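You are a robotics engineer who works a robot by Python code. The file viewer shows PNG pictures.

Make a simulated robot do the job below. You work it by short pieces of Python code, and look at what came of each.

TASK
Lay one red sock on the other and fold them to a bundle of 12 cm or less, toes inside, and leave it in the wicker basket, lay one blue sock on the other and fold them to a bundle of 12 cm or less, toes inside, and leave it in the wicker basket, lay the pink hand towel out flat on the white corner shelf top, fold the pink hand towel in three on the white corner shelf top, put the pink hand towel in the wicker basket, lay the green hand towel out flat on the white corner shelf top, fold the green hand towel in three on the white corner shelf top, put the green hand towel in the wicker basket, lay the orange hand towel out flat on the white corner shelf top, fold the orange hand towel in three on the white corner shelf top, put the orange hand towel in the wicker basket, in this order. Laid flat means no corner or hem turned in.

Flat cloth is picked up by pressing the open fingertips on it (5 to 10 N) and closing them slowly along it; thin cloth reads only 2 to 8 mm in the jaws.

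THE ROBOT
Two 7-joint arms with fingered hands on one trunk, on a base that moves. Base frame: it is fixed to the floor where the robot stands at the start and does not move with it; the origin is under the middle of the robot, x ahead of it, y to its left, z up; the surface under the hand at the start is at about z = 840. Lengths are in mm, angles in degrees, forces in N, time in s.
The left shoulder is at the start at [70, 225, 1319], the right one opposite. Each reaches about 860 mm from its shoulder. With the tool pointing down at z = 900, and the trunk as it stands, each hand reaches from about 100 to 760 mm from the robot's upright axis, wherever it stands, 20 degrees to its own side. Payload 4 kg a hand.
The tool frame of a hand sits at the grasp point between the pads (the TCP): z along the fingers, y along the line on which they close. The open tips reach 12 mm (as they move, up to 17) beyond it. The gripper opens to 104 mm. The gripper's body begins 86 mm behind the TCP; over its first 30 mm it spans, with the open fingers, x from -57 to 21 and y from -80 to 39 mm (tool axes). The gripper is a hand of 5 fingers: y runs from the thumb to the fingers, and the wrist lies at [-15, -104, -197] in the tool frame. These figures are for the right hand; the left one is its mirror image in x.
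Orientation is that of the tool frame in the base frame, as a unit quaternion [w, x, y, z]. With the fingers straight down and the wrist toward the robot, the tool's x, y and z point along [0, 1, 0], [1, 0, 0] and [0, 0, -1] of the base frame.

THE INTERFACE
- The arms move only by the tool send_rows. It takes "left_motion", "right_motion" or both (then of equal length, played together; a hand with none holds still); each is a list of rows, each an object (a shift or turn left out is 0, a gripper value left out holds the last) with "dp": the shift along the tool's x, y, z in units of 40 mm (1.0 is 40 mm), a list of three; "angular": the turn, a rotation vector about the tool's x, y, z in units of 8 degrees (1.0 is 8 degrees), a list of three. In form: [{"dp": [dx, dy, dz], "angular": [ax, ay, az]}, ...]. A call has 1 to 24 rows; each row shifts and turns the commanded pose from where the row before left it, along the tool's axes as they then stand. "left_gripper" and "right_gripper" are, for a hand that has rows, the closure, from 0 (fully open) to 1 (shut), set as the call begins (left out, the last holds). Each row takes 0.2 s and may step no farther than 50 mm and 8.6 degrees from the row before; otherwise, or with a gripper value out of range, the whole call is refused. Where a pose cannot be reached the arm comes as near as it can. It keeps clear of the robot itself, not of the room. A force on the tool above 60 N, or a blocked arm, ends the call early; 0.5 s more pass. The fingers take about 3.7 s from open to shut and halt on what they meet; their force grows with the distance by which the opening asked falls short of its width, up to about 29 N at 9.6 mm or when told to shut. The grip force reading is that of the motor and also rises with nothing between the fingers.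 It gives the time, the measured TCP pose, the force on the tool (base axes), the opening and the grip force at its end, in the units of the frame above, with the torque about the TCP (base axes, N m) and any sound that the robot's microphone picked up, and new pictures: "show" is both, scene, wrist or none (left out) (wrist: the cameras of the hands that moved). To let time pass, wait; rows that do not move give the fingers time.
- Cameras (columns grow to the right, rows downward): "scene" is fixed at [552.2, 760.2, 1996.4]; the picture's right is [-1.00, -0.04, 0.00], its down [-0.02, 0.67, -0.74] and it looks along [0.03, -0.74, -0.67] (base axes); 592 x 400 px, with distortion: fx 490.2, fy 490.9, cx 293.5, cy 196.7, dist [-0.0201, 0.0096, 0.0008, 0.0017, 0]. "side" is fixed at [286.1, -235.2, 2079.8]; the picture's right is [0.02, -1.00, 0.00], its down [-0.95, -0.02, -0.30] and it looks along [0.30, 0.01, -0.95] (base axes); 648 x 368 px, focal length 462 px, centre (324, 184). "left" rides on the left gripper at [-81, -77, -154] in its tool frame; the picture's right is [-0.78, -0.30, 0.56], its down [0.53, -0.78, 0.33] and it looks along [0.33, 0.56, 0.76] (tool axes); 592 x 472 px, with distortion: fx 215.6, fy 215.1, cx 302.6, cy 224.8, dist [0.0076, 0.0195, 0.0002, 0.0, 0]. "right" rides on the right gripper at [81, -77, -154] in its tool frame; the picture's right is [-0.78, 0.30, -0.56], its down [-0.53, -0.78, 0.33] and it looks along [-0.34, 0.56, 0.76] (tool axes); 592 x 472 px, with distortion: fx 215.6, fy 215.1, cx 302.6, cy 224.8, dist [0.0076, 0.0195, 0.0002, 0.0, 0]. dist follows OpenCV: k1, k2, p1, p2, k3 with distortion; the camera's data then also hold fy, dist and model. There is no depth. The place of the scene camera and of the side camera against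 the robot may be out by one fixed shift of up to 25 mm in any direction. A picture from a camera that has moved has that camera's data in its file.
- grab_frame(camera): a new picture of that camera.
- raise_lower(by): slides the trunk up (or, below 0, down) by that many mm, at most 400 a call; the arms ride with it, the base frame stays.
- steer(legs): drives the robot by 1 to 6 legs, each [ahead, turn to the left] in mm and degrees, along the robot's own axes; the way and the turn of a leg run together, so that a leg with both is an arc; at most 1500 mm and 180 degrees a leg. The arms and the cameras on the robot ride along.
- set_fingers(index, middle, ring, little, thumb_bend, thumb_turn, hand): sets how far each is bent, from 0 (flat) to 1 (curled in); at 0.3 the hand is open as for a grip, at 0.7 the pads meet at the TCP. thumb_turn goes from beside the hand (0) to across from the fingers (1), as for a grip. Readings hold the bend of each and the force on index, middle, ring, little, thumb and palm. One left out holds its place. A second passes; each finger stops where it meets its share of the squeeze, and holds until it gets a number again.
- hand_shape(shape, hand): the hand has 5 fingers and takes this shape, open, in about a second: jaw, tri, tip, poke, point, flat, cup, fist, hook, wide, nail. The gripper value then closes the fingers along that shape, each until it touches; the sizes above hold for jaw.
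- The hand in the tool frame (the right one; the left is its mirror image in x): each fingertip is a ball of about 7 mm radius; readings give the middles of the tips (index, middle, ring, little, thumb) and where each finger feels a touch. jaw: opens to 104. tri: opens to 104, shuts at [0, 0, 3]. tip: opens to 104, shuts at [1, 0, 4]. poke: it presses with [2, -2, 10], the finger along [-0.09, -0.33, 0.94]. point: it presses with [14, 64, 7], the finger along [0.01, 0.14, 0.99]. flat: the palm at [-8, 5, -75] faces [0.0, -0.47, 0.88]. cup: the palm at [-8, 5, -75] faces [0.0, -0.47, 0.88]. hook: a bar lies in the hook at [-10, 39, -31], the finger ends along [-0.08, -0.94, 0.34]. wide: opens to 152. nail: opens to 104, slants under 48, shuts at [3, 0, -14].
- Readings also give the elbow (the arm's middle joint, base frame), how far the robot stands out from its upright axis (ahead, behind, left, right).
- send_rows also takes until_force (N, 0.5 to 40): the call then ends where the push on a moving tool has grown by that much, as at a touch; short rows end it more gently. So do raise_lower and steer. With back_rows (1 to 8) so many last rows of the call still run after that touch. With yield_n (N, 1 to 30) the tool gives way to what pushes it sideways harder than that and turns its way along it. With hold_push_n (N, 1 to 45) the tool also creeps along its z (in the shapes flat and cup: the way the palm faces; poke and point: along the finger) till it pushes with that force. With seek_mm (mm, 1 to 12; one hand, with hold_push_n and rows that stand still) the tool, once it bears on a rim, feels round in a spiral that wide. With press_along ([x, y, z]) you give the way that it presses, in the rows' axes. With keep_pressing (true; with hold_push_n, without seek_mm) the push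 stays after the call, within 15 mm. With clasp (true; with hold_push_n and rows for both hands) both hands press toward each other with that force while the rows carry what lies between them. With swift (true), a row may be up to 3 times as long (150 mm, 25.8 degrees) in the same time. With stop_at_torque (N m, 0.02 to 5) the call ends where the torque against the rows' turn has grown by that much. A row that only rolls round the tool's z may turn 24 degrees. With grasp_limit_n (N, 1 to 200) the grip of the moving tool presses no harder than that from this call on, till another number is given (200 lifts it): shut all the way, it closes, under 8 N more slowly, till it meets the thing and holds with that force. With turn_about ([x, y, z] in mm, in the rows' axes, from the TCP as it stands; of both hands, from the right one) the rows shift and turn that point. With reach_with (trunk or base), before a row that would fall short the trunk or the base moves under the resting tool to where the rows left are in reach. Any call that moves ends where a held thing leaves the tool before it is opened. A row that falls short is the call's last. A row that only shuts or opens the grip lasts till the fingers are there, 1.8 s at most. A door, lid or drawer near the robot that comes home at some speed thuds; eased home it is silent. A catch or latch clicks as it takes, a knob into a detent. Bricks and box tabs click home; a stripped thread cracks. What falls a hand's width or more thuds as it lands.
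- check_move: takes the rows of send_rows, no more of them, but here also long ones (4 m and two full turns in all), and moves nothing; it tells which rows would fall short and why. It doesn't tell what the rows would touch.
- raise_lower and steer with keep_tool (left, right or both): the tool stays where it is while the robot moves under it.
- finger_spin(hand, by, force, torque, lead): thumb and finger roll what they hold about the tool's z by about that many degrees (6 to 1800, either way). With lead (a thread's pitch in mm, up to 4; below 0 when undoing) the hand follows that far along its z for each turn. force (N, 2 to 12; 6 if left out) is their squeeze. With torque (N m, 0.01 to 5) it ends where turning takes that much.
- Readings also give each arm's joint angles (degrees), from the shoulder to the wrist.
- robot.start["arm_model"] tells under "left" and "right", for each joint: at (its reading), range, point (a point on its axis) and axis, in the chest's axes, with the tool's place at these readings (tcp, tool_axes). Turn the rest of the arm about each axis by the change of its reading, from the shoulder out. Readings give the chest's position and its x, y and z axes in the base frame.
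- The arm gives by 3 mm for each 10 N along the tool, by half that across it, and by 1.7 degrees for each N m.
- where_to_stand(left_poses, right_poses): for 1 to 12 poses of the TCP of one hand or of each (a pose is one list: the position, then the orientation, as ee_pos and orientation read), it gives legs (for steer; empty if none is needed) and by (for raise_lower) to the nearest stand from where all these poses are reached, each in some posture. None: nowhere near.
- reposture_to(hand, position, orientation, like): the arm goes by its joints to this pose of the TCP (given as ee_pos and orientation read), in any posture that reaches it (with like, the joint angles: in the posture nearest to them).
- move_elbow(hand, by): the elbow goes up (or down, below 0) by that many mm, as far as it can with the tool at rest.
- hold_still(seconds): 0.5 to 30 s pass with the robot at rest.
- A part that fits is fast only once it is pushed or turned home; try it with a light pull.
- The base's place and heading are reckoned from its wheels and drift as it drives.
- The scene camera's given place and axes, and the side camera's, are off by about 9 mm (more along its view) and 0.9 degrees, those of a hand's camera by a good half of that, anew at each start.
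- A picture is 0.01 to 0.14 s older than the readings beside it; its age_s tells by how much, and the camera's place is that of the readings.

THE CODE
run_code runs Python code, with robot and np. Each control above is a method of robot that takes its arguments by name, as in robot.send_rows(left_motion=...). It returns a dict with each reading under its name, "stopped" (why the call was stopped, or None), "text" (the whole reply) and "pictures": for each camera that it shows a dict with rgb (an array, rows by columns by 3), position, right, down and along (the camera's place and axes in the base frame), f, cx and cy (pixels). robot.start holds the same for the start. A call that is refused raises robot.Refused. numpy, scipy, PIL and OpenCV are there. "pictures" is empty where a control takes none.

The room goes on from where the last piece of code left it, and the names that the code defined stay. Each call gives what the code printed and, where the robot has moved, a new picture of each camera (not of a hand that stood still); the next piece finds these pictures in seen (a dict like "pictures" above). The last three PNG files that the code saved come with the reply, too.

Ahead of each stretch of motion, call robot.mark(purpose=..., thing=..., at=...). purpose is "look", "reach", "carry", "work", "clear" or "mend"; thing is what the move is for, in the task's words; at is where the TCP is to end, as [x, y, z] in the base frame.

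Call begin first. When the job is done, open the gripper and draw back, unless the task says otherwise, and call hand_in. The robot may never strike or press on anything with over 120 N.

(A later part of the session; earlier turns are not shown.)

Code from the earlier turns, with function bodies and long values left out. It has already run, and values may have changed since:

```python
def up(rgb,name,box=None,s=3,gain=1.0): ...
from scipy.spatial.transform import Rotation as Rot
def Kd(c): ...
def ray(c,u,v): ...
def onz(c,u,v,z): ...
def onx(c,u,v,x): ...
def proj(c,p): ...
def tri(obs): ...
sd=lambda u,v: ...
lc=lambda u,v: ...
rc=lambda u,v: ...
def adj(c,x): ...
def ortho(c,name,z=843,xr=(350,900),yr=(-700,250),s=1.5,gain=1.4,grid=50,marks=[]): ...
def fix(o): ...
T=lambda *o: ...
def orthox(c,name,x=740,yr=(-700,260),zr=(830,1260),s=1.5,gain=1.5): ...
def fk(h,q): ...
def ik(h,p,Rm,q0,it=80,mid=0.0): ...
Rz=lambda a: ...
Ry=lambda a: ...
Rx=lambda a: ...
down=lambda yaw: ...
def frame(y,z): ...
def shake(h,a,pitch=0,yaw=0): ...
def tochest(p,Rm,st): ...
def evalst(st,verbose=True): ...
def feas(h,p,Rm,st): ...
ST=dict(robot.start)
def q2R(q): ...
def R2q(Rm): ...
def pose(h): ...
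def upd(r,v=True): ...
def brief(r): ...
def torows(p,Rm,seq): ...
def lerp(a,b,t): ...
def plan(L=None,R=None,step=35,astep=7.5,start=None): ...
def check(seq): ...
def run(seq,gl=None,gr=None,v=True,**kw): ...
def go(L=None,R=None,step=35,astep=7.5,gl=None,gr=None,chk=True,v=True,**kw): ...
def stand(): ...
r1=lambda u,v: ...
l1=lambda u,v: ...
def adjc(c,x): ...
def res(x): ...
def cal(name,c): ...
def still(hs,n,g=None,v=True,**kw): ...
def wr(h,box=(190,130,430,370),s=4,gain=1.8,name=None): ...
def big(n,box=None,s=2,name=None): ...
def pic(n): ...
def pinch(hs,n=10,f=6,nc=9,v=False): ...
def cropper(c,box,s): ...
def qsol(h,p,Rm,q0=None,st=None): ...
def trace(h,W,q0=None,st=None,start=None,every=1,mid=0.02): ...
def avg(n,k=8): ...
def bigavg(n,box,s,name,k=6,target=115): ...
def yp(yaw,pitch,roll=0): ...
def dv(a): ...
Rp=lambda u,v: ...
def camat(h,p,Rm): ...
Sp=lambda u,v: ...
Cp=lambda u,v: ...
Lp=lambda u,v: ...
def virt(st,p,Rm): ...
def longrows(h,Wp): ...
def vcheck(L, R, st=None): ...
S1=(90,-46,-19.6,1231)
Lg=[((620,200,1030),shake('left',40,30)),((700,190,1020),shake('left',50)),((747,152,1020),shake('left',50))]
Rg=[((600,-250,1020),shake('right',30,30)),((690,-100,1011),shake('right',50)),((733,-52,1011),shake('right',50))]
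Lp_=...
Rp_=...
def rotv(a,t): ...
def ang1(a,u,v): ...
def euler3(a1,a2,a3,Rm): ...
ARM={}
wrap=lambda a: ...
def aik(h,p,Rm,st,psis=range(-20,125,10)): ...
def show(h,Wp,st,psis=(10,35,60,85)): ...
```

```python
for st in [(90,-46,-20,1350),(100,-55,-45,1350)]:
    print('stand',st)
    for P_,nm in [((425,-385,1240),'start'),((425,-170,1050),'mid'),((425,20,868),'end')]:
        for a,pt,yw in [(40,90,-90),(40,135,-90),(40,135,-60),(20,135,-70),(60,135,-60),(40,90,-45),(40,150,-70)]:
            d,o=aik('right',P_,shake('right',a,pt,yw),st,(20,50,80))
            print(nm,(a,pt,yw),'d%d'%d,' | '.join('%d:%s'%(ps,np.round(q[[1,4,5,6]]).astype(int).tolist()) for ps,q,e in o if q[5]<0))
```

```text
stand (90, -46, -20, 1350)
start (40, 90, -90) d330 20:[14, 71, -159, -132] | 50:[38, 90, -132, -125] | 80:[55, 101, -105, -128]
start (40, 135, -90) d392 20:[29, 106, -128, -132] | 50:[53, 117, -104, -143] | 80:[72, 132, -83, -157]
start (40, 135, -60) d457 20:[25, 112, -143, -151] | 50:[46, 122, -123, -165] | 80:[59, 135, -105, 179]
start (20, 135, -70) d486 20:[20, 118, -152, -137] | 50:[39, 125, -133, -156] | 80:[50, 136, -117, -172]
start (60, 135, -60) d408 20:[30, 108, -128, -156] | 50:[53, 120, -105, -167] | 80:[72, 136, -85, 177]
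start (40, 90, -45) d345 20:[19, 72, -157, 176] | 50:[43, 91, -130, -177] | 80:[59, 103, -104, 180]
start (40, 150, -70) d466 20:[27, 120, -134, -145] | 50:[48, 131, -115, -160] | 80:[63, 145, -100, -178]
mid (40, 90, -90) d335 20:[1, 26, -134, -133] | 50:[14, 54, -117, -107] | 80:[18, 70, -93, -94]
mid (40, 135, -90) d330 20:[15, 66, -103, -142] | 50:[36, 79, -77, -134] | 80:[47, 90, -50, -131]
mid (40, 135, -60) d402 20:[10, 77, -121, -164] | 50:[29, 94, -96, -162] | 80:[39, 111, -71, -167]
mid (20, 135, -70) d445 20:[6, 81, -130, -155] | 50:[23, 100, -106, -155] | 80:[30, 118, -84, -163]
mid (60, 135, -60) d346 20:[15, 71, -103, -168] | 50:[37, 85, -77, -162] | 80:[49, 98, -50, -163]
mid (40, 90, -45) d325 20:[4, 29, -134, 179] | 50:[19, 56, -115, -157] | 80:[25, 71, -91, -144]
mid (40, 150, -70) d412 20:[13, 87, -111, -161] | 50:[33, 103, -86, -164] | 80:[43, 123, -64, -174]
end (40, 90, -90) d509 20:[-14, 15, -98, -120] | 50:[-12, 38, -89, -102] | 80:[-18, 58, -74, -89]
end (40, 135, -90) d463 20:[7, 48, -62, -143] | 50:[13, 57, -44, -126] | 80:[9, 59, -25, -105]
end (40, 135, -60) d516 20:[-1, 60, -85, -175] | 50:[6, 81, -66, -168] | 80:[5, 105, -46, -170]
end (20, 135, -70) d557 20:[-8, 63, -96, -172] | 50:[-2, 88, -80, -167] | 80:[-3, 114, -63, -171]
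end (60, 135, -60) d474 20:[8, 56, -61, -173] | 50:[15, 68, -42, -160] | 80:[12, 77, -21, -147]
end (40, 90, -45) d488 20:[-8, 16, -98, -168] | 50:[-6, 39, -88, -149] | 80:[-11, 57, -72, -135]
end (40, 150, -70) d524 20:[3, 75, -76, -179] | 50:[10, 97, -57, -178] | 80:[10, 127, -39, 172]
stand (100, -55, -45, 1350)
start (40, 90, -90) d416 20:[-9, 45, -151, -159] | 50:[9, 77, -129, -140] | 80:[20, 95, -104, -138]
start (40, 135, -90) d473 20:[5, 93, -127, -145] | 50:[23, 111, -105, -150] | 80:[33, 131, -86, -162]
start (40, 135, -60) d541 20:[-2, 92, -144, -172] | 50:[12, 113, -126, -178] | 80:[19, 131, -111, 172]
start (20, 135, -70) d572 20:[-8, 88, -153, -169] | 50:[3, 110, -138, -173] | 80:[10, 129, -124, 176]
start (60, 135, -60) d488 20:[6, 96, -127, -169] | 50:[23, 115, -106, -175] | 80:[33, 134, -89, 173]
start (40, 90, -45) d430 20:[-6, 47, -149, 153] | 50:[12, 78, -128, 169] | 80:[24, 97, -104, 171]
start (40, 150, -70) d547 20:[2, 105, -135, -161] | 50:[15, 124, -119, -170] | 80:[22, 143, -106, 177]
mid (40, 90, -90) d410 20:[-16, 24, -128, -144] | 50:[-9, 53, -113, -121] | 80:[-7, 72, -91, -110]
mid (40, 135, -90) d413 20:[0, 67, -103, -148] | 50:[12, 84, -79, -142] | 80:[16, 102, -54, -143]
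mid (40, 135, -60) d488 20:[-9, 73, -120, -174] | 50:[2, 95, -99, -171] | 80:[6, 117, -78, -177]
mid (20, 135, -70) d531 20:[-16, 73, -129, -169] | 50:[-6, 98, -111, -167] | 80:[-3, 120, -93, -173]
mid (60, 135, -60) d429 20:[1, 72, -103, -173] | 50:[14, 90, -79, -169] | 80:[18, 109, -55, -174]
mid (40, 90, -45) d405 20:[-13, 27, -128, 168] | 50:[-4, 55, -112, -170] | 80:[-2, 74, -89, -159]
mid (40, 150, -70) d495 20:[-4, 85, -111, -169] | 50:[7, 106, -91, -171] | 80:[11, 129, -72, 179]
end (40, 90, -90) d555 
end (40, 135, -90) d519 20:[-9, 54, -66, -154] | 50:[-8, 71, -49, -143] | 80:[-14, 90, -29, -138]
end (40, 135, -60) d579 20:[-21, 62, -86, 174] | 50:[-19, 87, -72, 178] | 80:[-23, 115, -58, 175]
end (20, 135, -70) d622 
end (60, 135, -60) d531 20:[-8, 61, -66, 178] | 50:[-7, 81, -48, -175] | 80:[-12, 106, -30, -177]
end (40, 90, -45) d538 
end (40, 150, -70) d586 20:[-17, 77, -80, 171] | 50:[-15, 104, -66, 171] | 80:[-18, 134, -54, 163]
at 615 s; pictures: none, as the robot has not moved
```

```python
def sym(yc,D,items):
    L=[((x,yc+D/2,z),shake('left',a,pt)) for x,z,a,pt in items]
    R_=[((x,yc-D/2,z),shake('right',a,pt)) for x,z,a,pt in items]
    return L,R_
Lg=[((630,175,1030),shake('left',30,45)),((700,190,1020),shake('left',50,10)),((747,152,1020),shake('left',50,10))]
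Rg=[((600,-250,1020),shake('right',30,45)),((690,-100,1011),shake('right',50,10)),((733,-52,1011),shake('right',50,10))]
l1_,r1_=sym(50,210,[(660,1130,48,20),(625,1330,45,20),(590,1565,45,20)])
l2_,r2_=sym(-40,220,[(680,1330,42,45),(700,1240,40,50),(500,1020,40,65),(305,885,40,80)])
l3_=[((500,60,960),yp(0,-20)),((660,50,868),yp(0,-35)),((770,50,868),yp(0,-40)),((560,50,930),yp(0,-15)),((410,55,856),down(0))]
r3_=[((500,-140,960),yp(0,-20)),((660,-130,868),yp(0,-35)),((770,-130,868),yp(0,-40)),((560,-130,930),yp(0,-15)),((410,-135,856),down(0))]
LL=Lg+l1_+l2_+l3_;RR=Rg+r1_+r2_+r3_
for st in [(90,-46,-19.6,1340),(90,-46,0,1340)]:
    print('STAND',st);show('left',LL,st);print();show('right',RR,st)
    print(vcheck(LL,RR,st)[:900])
```

```text
STAND (90, -46, -19.6, 1340)
[ 630  175 1030] d284 10:[4, 2, -81, 93] | 35:[25, 6, -79, 117] | 60:[47, 9, -76, 141] | 85:[69, 10, -72, 165]
[ 700  190 1020] d418 10:[1, 67, -36, 32] | 35:[18, 65, -18, 50] | 60:[36, -27, -6, 158] | 85:[55, -67, -23, -146]
[ 747  152 1020] d440 10:[6, 57, -29, 42] | 35:[23, 37, -14, 80] | 60:[41, -39, -14, 173] | 85:[60, -57, -29, -151]
[ 660  155 1130] d287 10:[3, 34, -61, 75] | 35:[22, 27, -49, 100] | 60:[43, 13, -40, 132] | 85:[63, -8, -39, 169]
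[ 625  155 1330] d209 
[ 590  155 1565] d331 10:[55, 60, -128, 128] | 35:[76, 75, -107, 137] | 60:[104, 86, -84, 141] | 85:[124, 96, -62, 141]
[ 680   70 1330] d314 10:[21, 17, -136, 108] | 35:[43, 43, -124, 134] | 60:[64, 60, -106, 150] | 85:[75, 70, -85, 160] | 85:[105, 70, -85, 160]
[ 700   70 1240] d323 10:[18, 11, -126, 105] | 35:[40, 34, -117, 130] | 60:[61, 50, -102, 148] | 85:[75, 61, -83, 161]
[ 500   70 1020] d209 
[305  70 885] d244 10:[35, -6, -76, 152] | 35:[54, -5, -78, 177] | 35:[126, -5, -78, 177] | 60:[63, -4, -80, -159] | 85:[53, -1, -81, -134]
[500  60 960] d261 10:[17, -36, -61, 50] | 35:[38, -37, -75, 71] | 60:[55, -33, -89, 91] | 85:[58, -24, -101, 112]
[660  50 868] d442 10:[7, -56, -29, 67] | 35:[25, -55, -45, 85] | 60:[40, -49, -61, 100] | 85:[48, -39, -75, 116]
[770  50 868] d516 10:[7, -67, -20, 77] | 35:[22, -62, -35, 92] | 60:[35, -53, -49, 106] | 85:[42, -42, -61, 119]
[560  50 930] d313 10:[10, -23, -62, 37] | 35:[31, -23, -71, 60] | 60:[49, -19, -79, 83] | 85:[59, -12, -86, 105]
[410  55 856] d305 10:[24, -28, -68, 61] | 35:[43, -25, -78, 82] | 35:[137, -25, -78, 82] | 60:[53, -19, -87, 104] | 85:[49, -10, -93, 126]

[ 600 -250 1020] d392 10:[3, -6, -79, 103] | 35:[19, 3, -80, 125] | 60:[30, 12, -77, 147] | 85:[32, 19, -71, 168]
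[ 690 -100 1011] d516 10:[-3, -18, -16, 119] | 35:[7, -40, -24, 162] | 60:[12, -43, -35, -173] | 85:[11, -39, -46, -154]
[ 733  -52 1011] d561 10:[-11, -38, -14, 140] | 35:[-3, -47, -24, 171] | 60:[1, -44, -34, -169] | 85:[-1, -36, -43, -152]
[ 660  -55 1130] d433 10:[-8, -11, -55, 114] | 35:[4, -9, -58, 138] | 60:[10, -6, -61, 161] | 85:[10, -2, -62, -177]
[ 625  -55 1330] d378 10:[-22, -11, -90, 108] | 35:[-8, 2, -92, 129] | 60:[4, 15, -89, 151] | 85:[10, 26, -81, 171]
[ 590  -55 1565] d445 35:[-22, 14, -112, 122] | 60:[-7, 35, -104, 141] | 85:[5, 53, -90, 155]
[ 680 -150 1330] d461 10:[-19, 7, -110, 104] | 35:[-3, 29, -105, 123] | 60:[9, 48, -93, 138] | 85:[16, 63, -77, 149]
[ 700 -150 1240] d478 10:[-17, 5, -104, 104] | 35:[-3, 26, -99, 122] | 60:[8, 44, -89, 137] | 85:[14, 59, -74, 149]
[ 500 -150 1020] d349 10:[1, 4, -107, 112] | 35:[15, 21, -102, 135] | 60:[24, 34, -92, 154] | 85:[25, 44, -77, 172]
[ 305 -150  885] d309 10:[22, 3, -96, 125] | 35:[33, 14, -93, 148] | 60:[34, 23, -85, 170] | 85:[26, 29, -75, -169]
[ 500 -140  960] d365 10:[9, -25, -65, 37] | 35:[19, -20, -73, 59] | 60:[22, -14, -80, 80] | 85:[17, -5, -83, 102]
[ 660 -130  868] d548 10:[-5, -56, -27, 69] | 35:[3, -49, -39, 85] | 60:[6, -40, -49, 100] | 85:[3, -29, -58, 115]
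[ 770 -130  868] d634 10:[-20, -114, -21, 129] | 35:[-17, -87, -26, 126] | 60:[-16, -65, -32, 129] | 85:[-16, -45, -36, 134]
[ 560 -130  930] d432 10:[1, -18, -63, 33] | 35:[11, -12, -68, 55] | 60:[16, -4, -71, 76] | 85:[13, 4, -71, 97]
[ 410 -135  856] d387 10:[14, -17, -72, 41] | 35:[22, -10, -77, 62] | 60:[22, -1, -79, 84] | 85:[15, 7, -78, 106]
left hand would fall short: row 5, 6, 7, 9, 10, 11 (row 5: joint 4 at its end (1 is at the shoulder); short by 123.0 mm and 2.0 degrees; another posture of the arm reaches the last pose; with reach_with the robot looks for a place from which the rows are in reach)
left fingertips at the last pose, as now bent (base frame): [[442.0, 49.0, 744.0], [442.0, 66.0, 744.0], [442.0, 83.0, 748.0], [444.0, 97.0, 760.0], [380.0, 55.0, 745.0]]
right fingertips at the last pose, as now bent (base frame): [[433.0, -128.0, 744.0], [434.0, -145.0, 744.0], [434.0, -162.0, 748.0], [436.0, -176.0, 760.0], [387.0, -134.0, 745.0]]
STAND (90, -46, 0, 1340)
[ 630  175 1030] d343 10:[9, -4, -82, 100] | 35:[29, 4, -82, 122] | 60:[48, 11, -79, 145] | 85:[59, 17, -73, 167]
[ 700  190 1020] d458 10:[8, 57, -28, 43] | 35:[26, 39, -13, 79] | 60:[43, -38, -13, 173] | 85:[55, -57, -28, -149]
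[ 747  152 1020] d487 10:[8, 48, -22, 52] | 35:[25, 15, -12, 105] | 60:[39, -40, -17, 179] | 85:[48, -52, -30, -150]
[ 660  155 1130] d338 10:[9, 23, -58, 84] | 35:[31, 18, -50, 111] | 60:[51, 8, -44, 141] | 85:[66, -5, -44, 173]
[ 625  155 1330] d267 10:[14, 22, -100, 100] | 35:[37, 31, -90, 122] | 60:[59, 36, -76, 142] | 85:[74, 36, -62, 162]
[ 590  155 1565] d364 10:[19, 35, -127, 112] | 35:[39, 56, -111, 130] | 60:[56, 70, -92, 140] | 85:[63, 81, -70, 146] | 85:[117, 81, -70, 146]
[ 680   70 1330] d384 10:[1, 9, -124, 106] | 35:[20, 34, -116, 129] | 60:[36, 52, -101, 145] | 85:[45, 65, -83, 156]
[ 700   70 1240] d397 10:[1, 6, -116, 105] | 35:[20, 28, -109, 127] | 60:[35, 46, -97, 144] | 85:[44, 59, -80, 157]
[ 500   70 1020] d274 10:[9, 3, -109, 112] | 35:[29, 18, -105, 137] | 60:[45, 30, -95, 159] | 85:[51, 37, -82, 179]
[305  70 885] d267 10:[29, -1, -88, 133] | 35:[45, 6, -87, 157] | 60:[51, 11, -83, -179] | 85:[44, 15, -78, -156]
[500  60 960] d307 10:[18, -30, -65, 43] | 35:[33, -28, -77, 64] | 60:[41, -22, -86, 85] | 85:[38, -13, -93, 108]
[660  50 868] d491 10:[6, -54, -31, 66] | 35:[19, -51, -45, 84] | 60:[27, -43, -58, 100] | 85:[28, -32, -69, 115]
[770  50 868] d571 10:[0, -76, -21, 88] | 35:[10, -64, -33, 98] | 60:[16, -51, -44, 109] | 85:[18, -38, -53, 122]
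[560  50 930] d368 10:[11, -21, -65, 36] | 35:[27, -17, -72, 58] | 60:[36, -11, -78, 80] | 85:[37, -3, -80, 102]
[410  55 856] d339 10:[22, -22, -71, 49] | 35:[35, -17, -79, 71] | 60:[40, -9, -84, 93] | 85:[33, -1, -86, 116]

[ 600 -250 1020] d322 10:[9, -7, -81, 103] | 35:[30, 0, -82, 126] | 60:[48, 7, -81, 149] | 85:[58, 12, -77, 172]
[ 690 -100 1011] d455 10:[7, -22, -19, 122] | 35:[22, -42, -30, 161] | 60:[33, -45, -44, -175] | 85:[35, -40, -57, -157]
[ 733  -52 1011] d497 10:[2, -34, -21, 135] | 35:[15, -44, -32, 166] | 60:[24, -42, -44, -174] | 85:[25, -36, -55, -156]
[ 660  -55 1130] d362 10:[4, -15, -60, 116] | 35:[20, -14, -66, 140] | 60:[31, -11, -71, 163] | 85:[34, -6, -74, -174]
[ 625  -55 1330] d303 10:[-10, -15, -101, 106] | 35:[8, -1, -105, 130] | 60:[23, 14, -102, 154] | 85:[31, 26, -94, 176]
[ 590  -55 1565] d391 35:[-6, 12, -128, 122] | 60:[11, 38, -119, 145] | 85:[24, 56, -103, 160]
[ 680 -150 1330] d385 10:[-1, 8, -124, 106] | 35:[18, 33, -116, 129] | 60:[34, 51, -102, 146] | 85:[44, 65, -83, 157]
[ 700 -150 1240] d399 10:[0, 5, -116, 106] | 35:[19, 27, -110, 128] | 60:[34, 45, -97, 145] | 85:[42, 58, -81, 158]
[ 500 -150 1020] d277 10:[9, 2, -110, 114] | 35:[29, 17, -106, 139] | 60:[44, 29, -96, 161] | 85:[49, 37, -83, -179]
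[ 305 -150  885] d270 10:[30, -1, -89, 138] | 35:[45, 6, -88, 161] | 60:[49, 12, -85, -175] | 85:[39, 16, -79, -152]
[ 500 -140  960] d311 10:[18, -32, -67, 45] | 35:[32, -28, -79, 66] | 60:[39, -21, -88, 87] | 85:[35, -11, -95, 109]
[ 660 -130  868] d493 10:[6, -56, -32, 68] | 35:[19, -51, -46, 85] | 60:[26, -42, -59, 100] | 85:[26, -31, -70, 116]
[ 770 -130  868] d573 10:[-1, -77, -22, 89] | 35:[9, -64, -34, 98] | 60:[15, -51, -45, 109] | 85:[16, -37, -54, 122]
[ 560 -130  930] d371 10:[10, -23, -66, 38] | 35:[26, -18, -74, 59] | 60:[35, -11, -79, 81] | 85:[34, -2, -82, 103]
[ 410 -135  856] d343 10:[22, -23, -73, 51] | 35:[34, -17, -81, 73] | 60:[38, -8, -85, 95] | 85:[31, 1, -87, 118]
every row is in reach
left fingertips at the last pose, as now bent (base frame): [[453.0, -75.0, 743.0], [459.0, -59.0, 743.0], [465.0, -43.0, 747.0], [471.0, -30.0, 759.0], [397.0, -48.0, 744.0]]
right fingertips at the last pose, as now bent (base frame): [[385.0, -238.0, 744.0], [380.0, -255.0, 744.0], [375.0, -271.0, 748.0], [372.0, -285.0, 760.0], [340.0, -229.0, 745.0]]
at 615 s; pictures: scene, side
```

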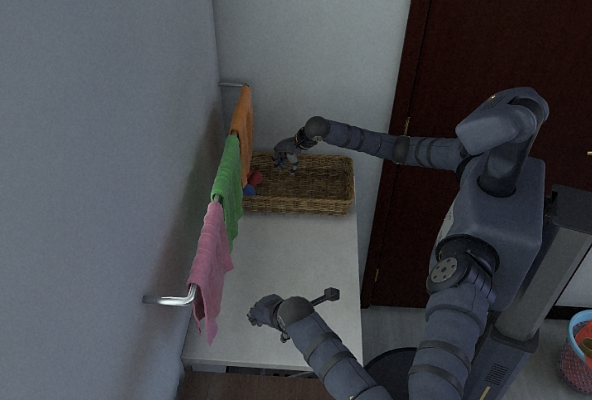

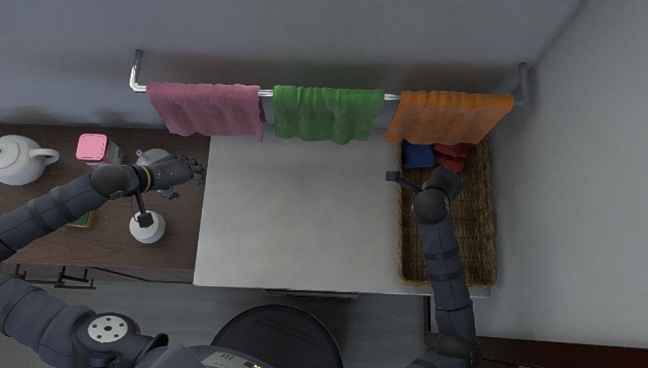

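```python
def pre(p,Rm,st):   # pose to take now so that, after moving to stand st, the hand is at p,Rm
    return virt(st,p,Rm)
SF=(66,-42,0,1351)
pl=pre((590,200,1050),shake('left',45,20),SF);pr=pre((620,-125,1050),shake('right',45,20),SF)
print(pl[0],pr[0])
Lw=[((635,55,975),Rz(-19.6)@shake('left',35,55)),pl]
Rw=[((608,-375,1000),Rz(-19.6)@shake('right',30,60)),pr]
print(vcheck(Lw,Rw)[:400])
show('left',Lw,stand());show('right',Rw,stand())
```

```text
[665.    6.1 930.6] [ 584.3 -310.1  930.6]
every row is in reach
left fingertips at the last pose, as now bent (base frame): [[696.0, 16.0, 927.0], [690.0, 18.0, 911.0], [683.0, 23.0, 896.0], [676.0, 36.0, 886.0], [640.0, -10.0, 937.0]]
right fingertips at the last pose, as now bent (base frame): [[598.0, -328.0, 930.0], [593.0, -327.0, 914.0], [584.0, -327.0, 899.0], [570.0, -332.0, 888.0], [578.0, -287.0, 936.0]]
[635  55 975] d294 10:[12, 14, -107, 89] | 35:[34, 28, -98, 111] | 60:[56, 37, -86, 131] | 85:[75, 42, -70, 149]
[665   6 931] d356 10:[5, 32, -43, 68] | 35:[26, 18, -33, 101] | 60:[47, -7, -31, 144] | 85:[65, -28, -38, -178]
[ 608 -375 1000] d414 10:[2, -5, -112, 104] | 35:[19, 17, -109, 126] | 60:[33, 37, -100, 145] | 85:[40, 52, -86, 160]
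[ 584 -310  931] d376 10:[9, -14, -42, 116] | 35:[27, -22, -49, 144] | 60:[40, -24, -58, 169] | 85:[43, -22, -67, -169]
at 615 s; pictures: scene, side
```

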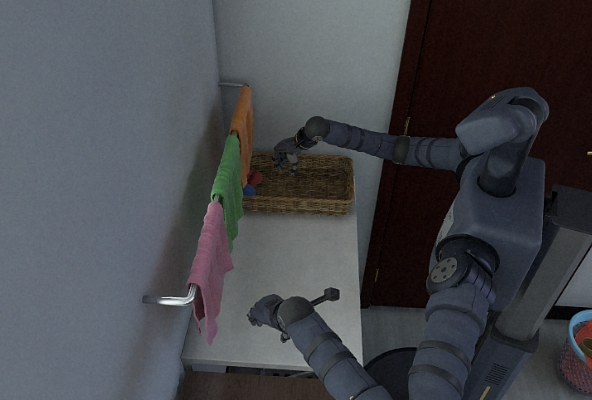

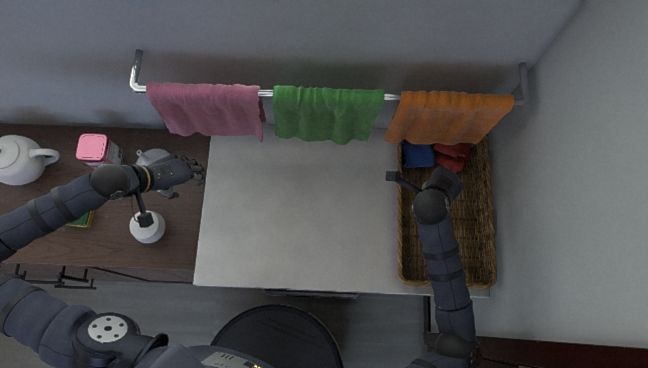

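```python
robot.mark(purpose='reach',thing='pink hand towel',at=[742,146,1024])
upd(robot.raise_lower(by=120),False)
pl=pre((590,200,1050),shake('left',45,20),SF);pr=pre((620,-125,1050),shake('right',45,20),SF)
print(pl[0],pr[0],stand())
Lw=[((635,55,1085),Rz(-19.6)@shake('left',35,55)),pl]
Rw=[((605,-395,1075),Rz(-19.6)@shake('right',30,60)),pr]
go(L=Lw,R=Rw,gl=0.62,gr=0.62)
upd(robot.steer(legs=[[-25,19.6]]))
```

```text
[ 665.     6.1 1049.7] [ 584.3 -310.1 1049.7] (90.2, -46.1, -19.6, 1350.7)
check: every row is in reach
t 622.6 stopped: None | base [90.2, -46.1, -19.6] chest z 1350.5
  left [ 664.9    6.7 1050.5] z [0.39, -0.89, -0.24] y [0.86, 0.44, -0.24] F [1.6, -0.9, -2.8] gap 38.8 gF 0.0 ff [0.0, 0.0, 0.0, 0.0, 0.1, 0.1]
     q [-0.2, 59.0, -33.6, 120.2, -21.8, -35.3, 169.7] elb [341.0, 401.0, 1170.9]
  right [ 584.  -309.4 1050.6] z [0.86, 0.44, -0.24] y [0.39, -0.89, -0.24] F [0.7, -1.2, -3.2] gap 40.6 gF 0.1 ff [0.0, 0.0, 0.0, 0.0, 0.0, 0.0]
     q [1.6, 18.4, -28.8, 115.9, -19.0, -45.7, 130.0] elb [76.0, -377.0, 1035.0]
   ["left joints allow a turn about the tool's z of: [30.0, -170.0]", "right joints allow a turn about the tool's z of: [120.0, -310.0]"]
t 624.5 stopped: None | base [70.9, -40.9, 0.0] chest z 1350.5
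  left [ 590.9  201.4 1050.3] z [0.67, -0.7, -0.24] y [0.66, 0.71, -0.24] F [2.3, -0.5, -3.0] gap 38.8 gF 0.0 ff [0.0, 0.0, 0.0, 0.1, 0.0, 0.0]
     q [-0.2, 58.9, -33.6, 120.2, -21.7, -35.4, 169.5] elb [153.0, 463.0, 1170.0]
  right [ 621.6 -123.3 1050.6] z [0.67, 0.71, -0.24] y [0.66, -0.71, -0.24] F [-1.0, -0.2, -2.4] gap 40.6 gF 0.1 ff [0.0, 0.0, 0.0, 0.1, 0.0, 0.1]
     q [1.6, 18.3, -28.7, 115.8, -18.9, -45.6, 129.9] elb [166.0, -358.0, 1035.0]
at 624 s; pictures: scene, right, left, side
```

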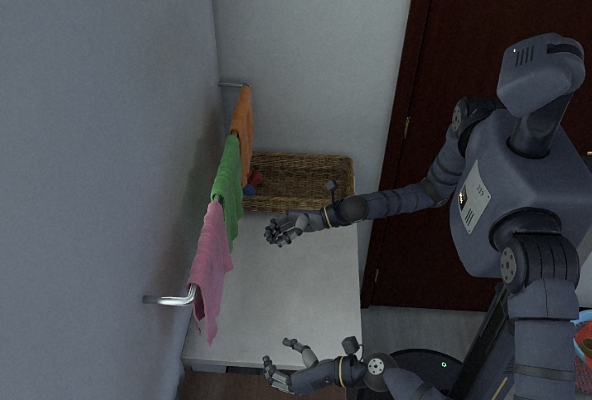

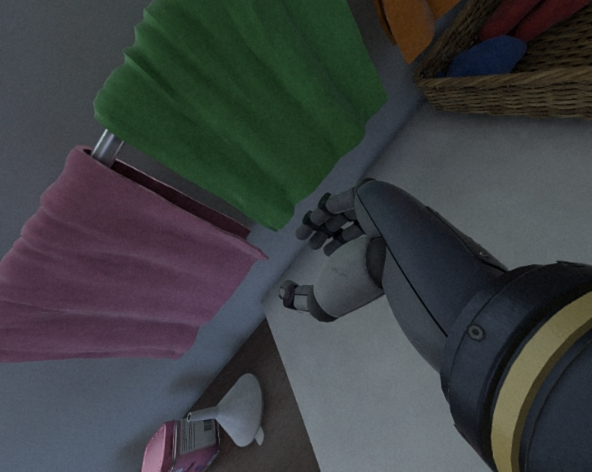

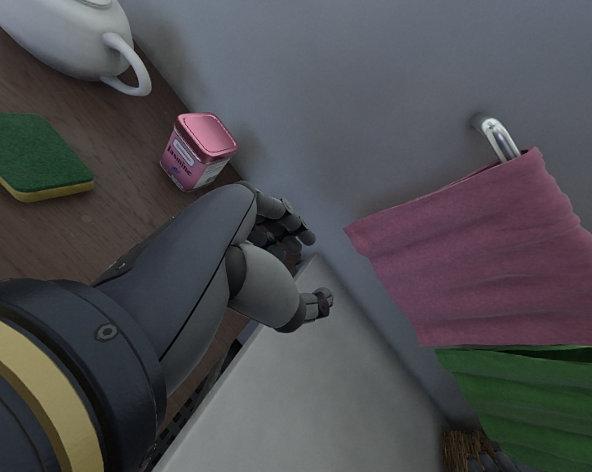

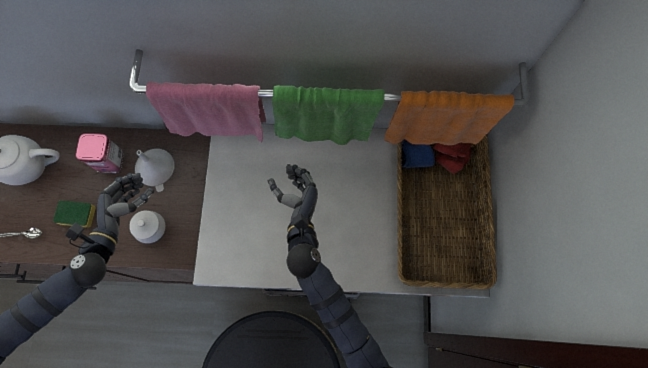

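```python
cl=pic('left');cr=pic('right');cs=pic('side');cc=pic('scene')
bigavg('left',(320,190,480,370),5,'a.png',4)
bigavg('right',(150,190,330,380),5,'b.png',4)
for nm,P_ in [('R',(726.7,-66.8,995.8)),('L',(747.7,167.2,1004.5)),('shelfFL',(848,110,840))]:
    print(nm,proj(cl,np.array(P_)),proj(cr,np.array(P_)))
```

```text
R [[418.8 349.4]] [[269.5 255.1]]
L [[343.1 228.7]] [[176.8 355.7]]
shelfFL [[315.9 253.3]] [[259.8 300.1]]
at 624 s; pictures: a.png, b.png
```

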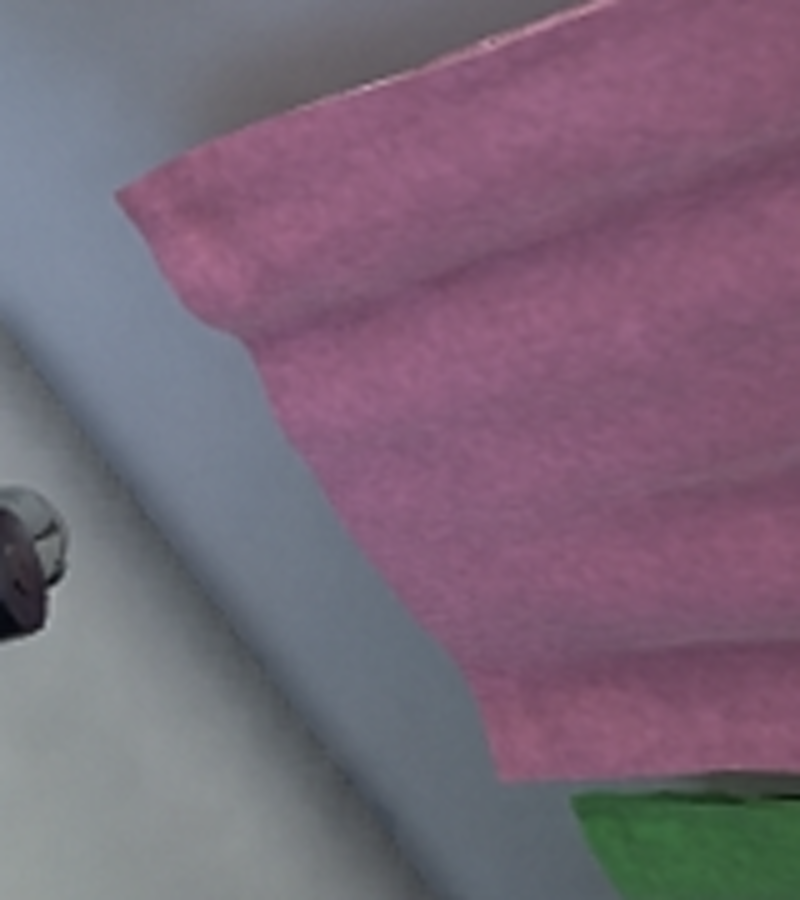

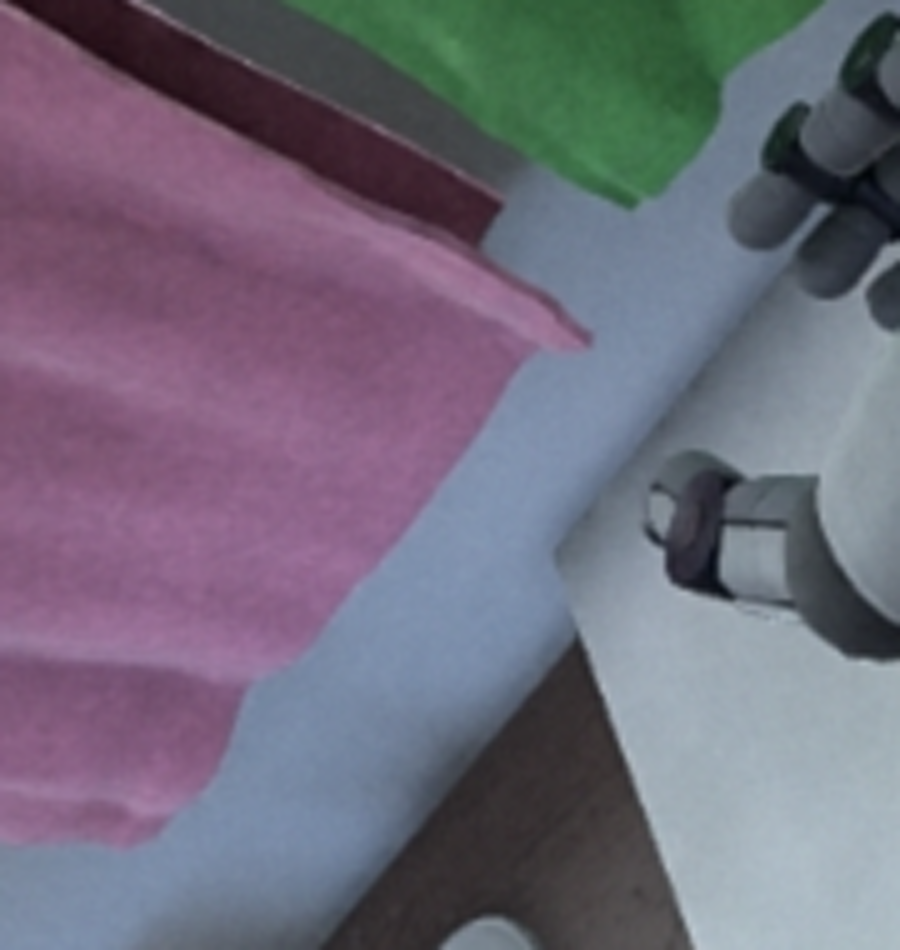

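```python
Lp=lambda u,v:(cl,320+u/5-0.4,190+v/5-0.4)
Rp=lambda u,v:(cr,150+u/5-0.4,190+v/5-0.4)
print('R',tri([Lp(498,781),Rp(594,345)]))
print('Rbend',tri([Lp(468,675),Rp(530,353)]))
print('L',tri([Lp(113,193),Rp(135,847)]))
print('L2',tri([Lp(190,312),Rp(215,780)]))
print('greenL',tri([Lp(570,797),Rp(635,209)]))
print('shelf corner',onz(*Rp(555,553),840))
print('backR',onx(*Rp(503,205),770))
```

```text
R (array([727. , -61.7, 996.9]), [2.9, 2.9])
Rbend (array([749.4, -40.6, 997.6]), [3.2, 3.2])
L (array([ 744.3,  169.4, 1004.6]), [1.1, 1.1])
L2 (array([ 735.5,  126.9, 1004.4]), [3.1, 3.1])
greenL (array([ 748.7,  -97.2, 1000.3]), [4.1, 4.1])
shelf corner [845.7 107.8 840. ]
backR [ 770.   -72.5 1020.1]
at 624 s; pictures: none, as the robot has not moved
```

```python
Lw=[((690,212,1028),shake('left',52,8)),((734,190,1024),shake('left',55,5)),((741,148,1024),shake('left',55,5))]
Rw=[((675,-103,1022),shake('right',42,8)),((709,-77,1016),shake('right',42,5)),((741,-49,1016),shake('right',42,5))]
l1_,r1_=sym(50,205,[(670,1130,48,15),(635,1330,45,15),(595,1565,45,15)])
l2_,r2_=sym(-40,215,[(680,1330,42,45),(700,1240,40,50),(500,1020,40,65),(310,885,40,75)])
print(vcheck(Lw+l1_+l2_,Rw+r1_+r2_)[:500])
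go(L=Lw,R=Rw,step=[28,18,12],gl=0.62,gr=0.62)
bigavg('left',(230,160,430,360),4.5,'a.png',3)
bigavg('right',(190,160,390,360),4.5,'b.png',3)
```

```text
every row is in reach
left fingertips at the last pose, as now bent (base frame): [[322.0, 85.0, 866.0], [305.0, 85.0, 862.0], [288.0, 87.0, 861.0], [272.0, 97.0, 864.0], [307.0, 43.0, 900.0]]
right fingertips at the last pose, as now bent (base frame): [[321.0, -166.0, 867.0], [305.0, -166.0, 863.0], [287.0, -169.0, 861.0], [272.0, -179.0, 864.0], [306.0, -125.0, 900.0]]
check: every row is in reach
t 627.1 stopped: None | base [70.9, -40.9, 0.0] chest z 1350.8
  left [ 741.3  147.2 1024.1] z [0.57, -0.82, -0.05] y [0.82, 0.57, -0.07] F [1.5, -2.2, -1.9] gap 38.8 gF 0.1 ff [0.0, 0.1, 0.1, 0.0, 0.1, 0.0]
     q [17.9, 27.5, -26.9, 78.5, -19.3, 0.9, 142.8] elb [246.0, 331.0, 1074.0]
  right [ 741.   -49.  1016.3] z [0.74, 0.67, -0.06] y [0.67, -0.74, -0.06] F [0.8, -2.3, -3.6] gap 40.6 gF 0.1 ff [0.0, 0.0, 0.1, 0.0, 0.1, 0.0]
     q [15.0, -3.8, -24.5, 75.3, -71.1, -20.6, 165.4] elb [242.0, -233.0, 1038.0]
   ["left joints allow a turn about the tool's z of: [70.0, -50.0]", "right joints allow a turn about the tool's z of: [190.0, 0.0]"]
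at 628 s; pictures: scene, right, left, side, a.png, b.png
```

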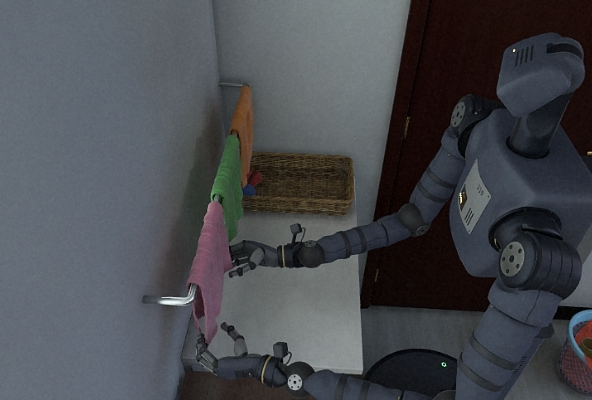

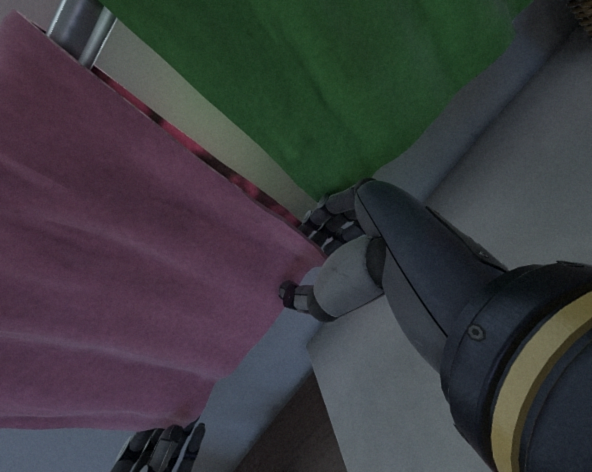

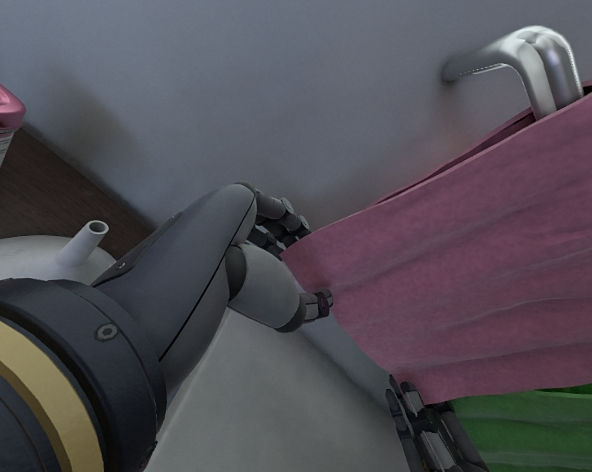

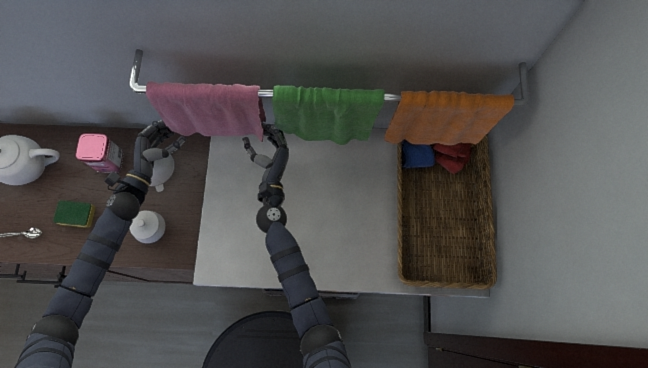

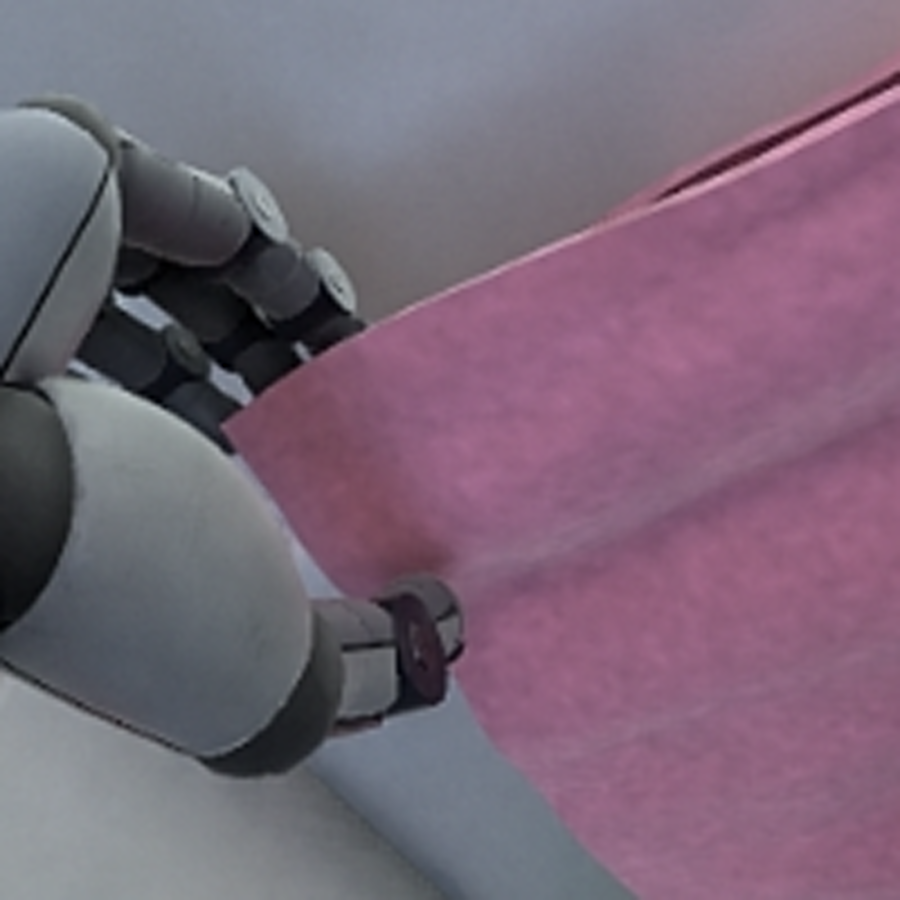

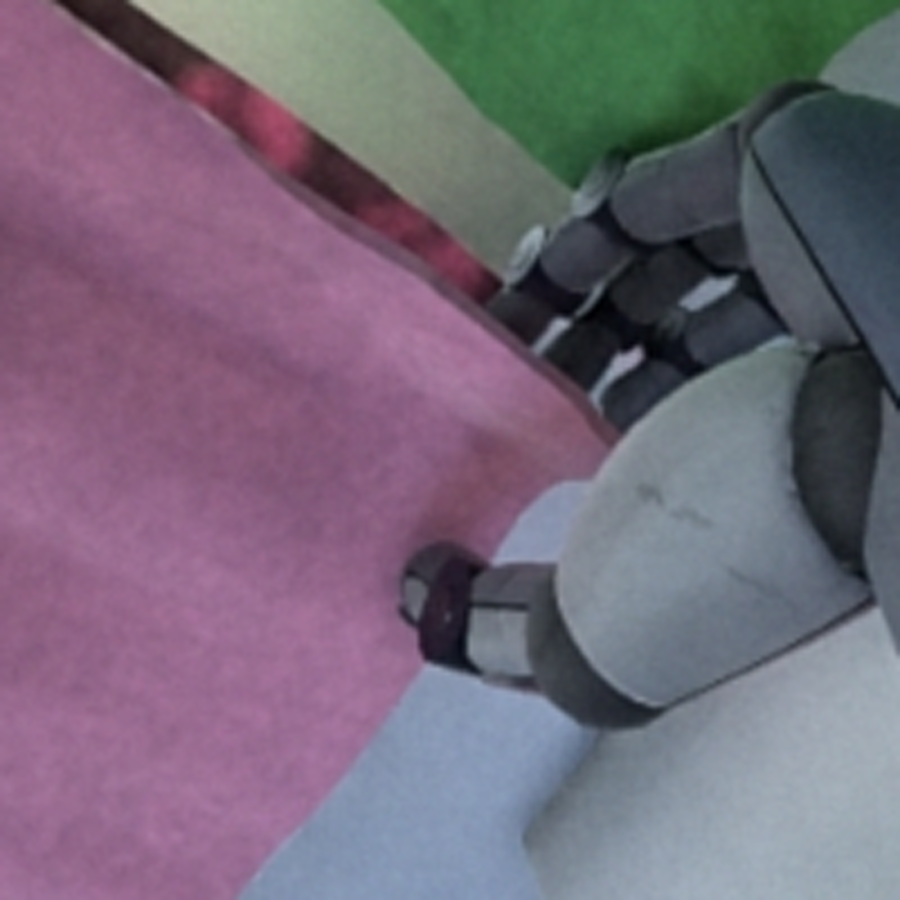

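```python
still(['left','right'],9,1.0,v=False)
robot.mark(purpose='carry',thing='pink hand towel',at=[310,68,885])
l0,r0=[((700,152,1050),shake('left',52,15))],[((700,-50,1044),shake('right',45,15))]
print(vcheck(l0+l1_+l2_,r0+r1_+r2_)[:400])
go(L=l0,R=r0,step=14,gl=1.0,gr=1.0)
bigavg('left',(230,160,430,360),4.5,'a.png',3)
bigavg('right',(190,160,390,360),4.5,'b.png',3)
```

```text
every row is in reach
left fingertips at the last pose, as now bent (base frame): [[317.0, 68.0, 880.0], [300.0, 67.0, 878.0], [282.0, 67.0, 878.0], [267.0, 77.0, 881.0], [309.0, 57.0, 888.0]]
right fingertips at the last pose, as now bent (base frame): [[318.0, -149.0, 878.0], [299.0, -145.0, 878.0], [283.0, -148.0, 877.0], [268.0, -158.0, 880.0], [310.0, -141.0, 886.0]]
check: every row is in reach
t 634.4 stopped: None | base [70.9, -40.9, 0.0] chest z 1350.1
  left [ 699.3  152.5 1050.1] z [0.59, -0.79, -0.16] y [0.76, 0.62, -0.2] F [3.3, 0.2, -2.3] gap 0.0 gF 29.0 ff [0.1, 0.2, 0.1, 0.0, 0.1, 0.0]
     q [17.2, 41.4, -35.9, 98.4, -7.1, -20.7, 146.6] elb [228.0, 396.0, 1111.0]
  right [ 699.7  -50.4 1043.6] z [0.68, 0.71, -0.18] y [0.69, -0.71, -0.18] F [1.4, -2.1, -2.5] gap 0.0 gF 28.7 ff [0.0, 0.1, 0.0, 0.0, 0.1, 0.0]
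     q [14.8, 7.5, -35.0, 94.6, -31.9, -38.7, 139.2] elb [239.0, -294.9, 1037.0]
   ["left joints allow a turn about the tool's z of: [360.0, -170.0]", "right joints allow a turn about the tool's z of: [130.0, -40.0]"]
at 636 s; pictures: scene, right, left, side, a.png, b.png
```

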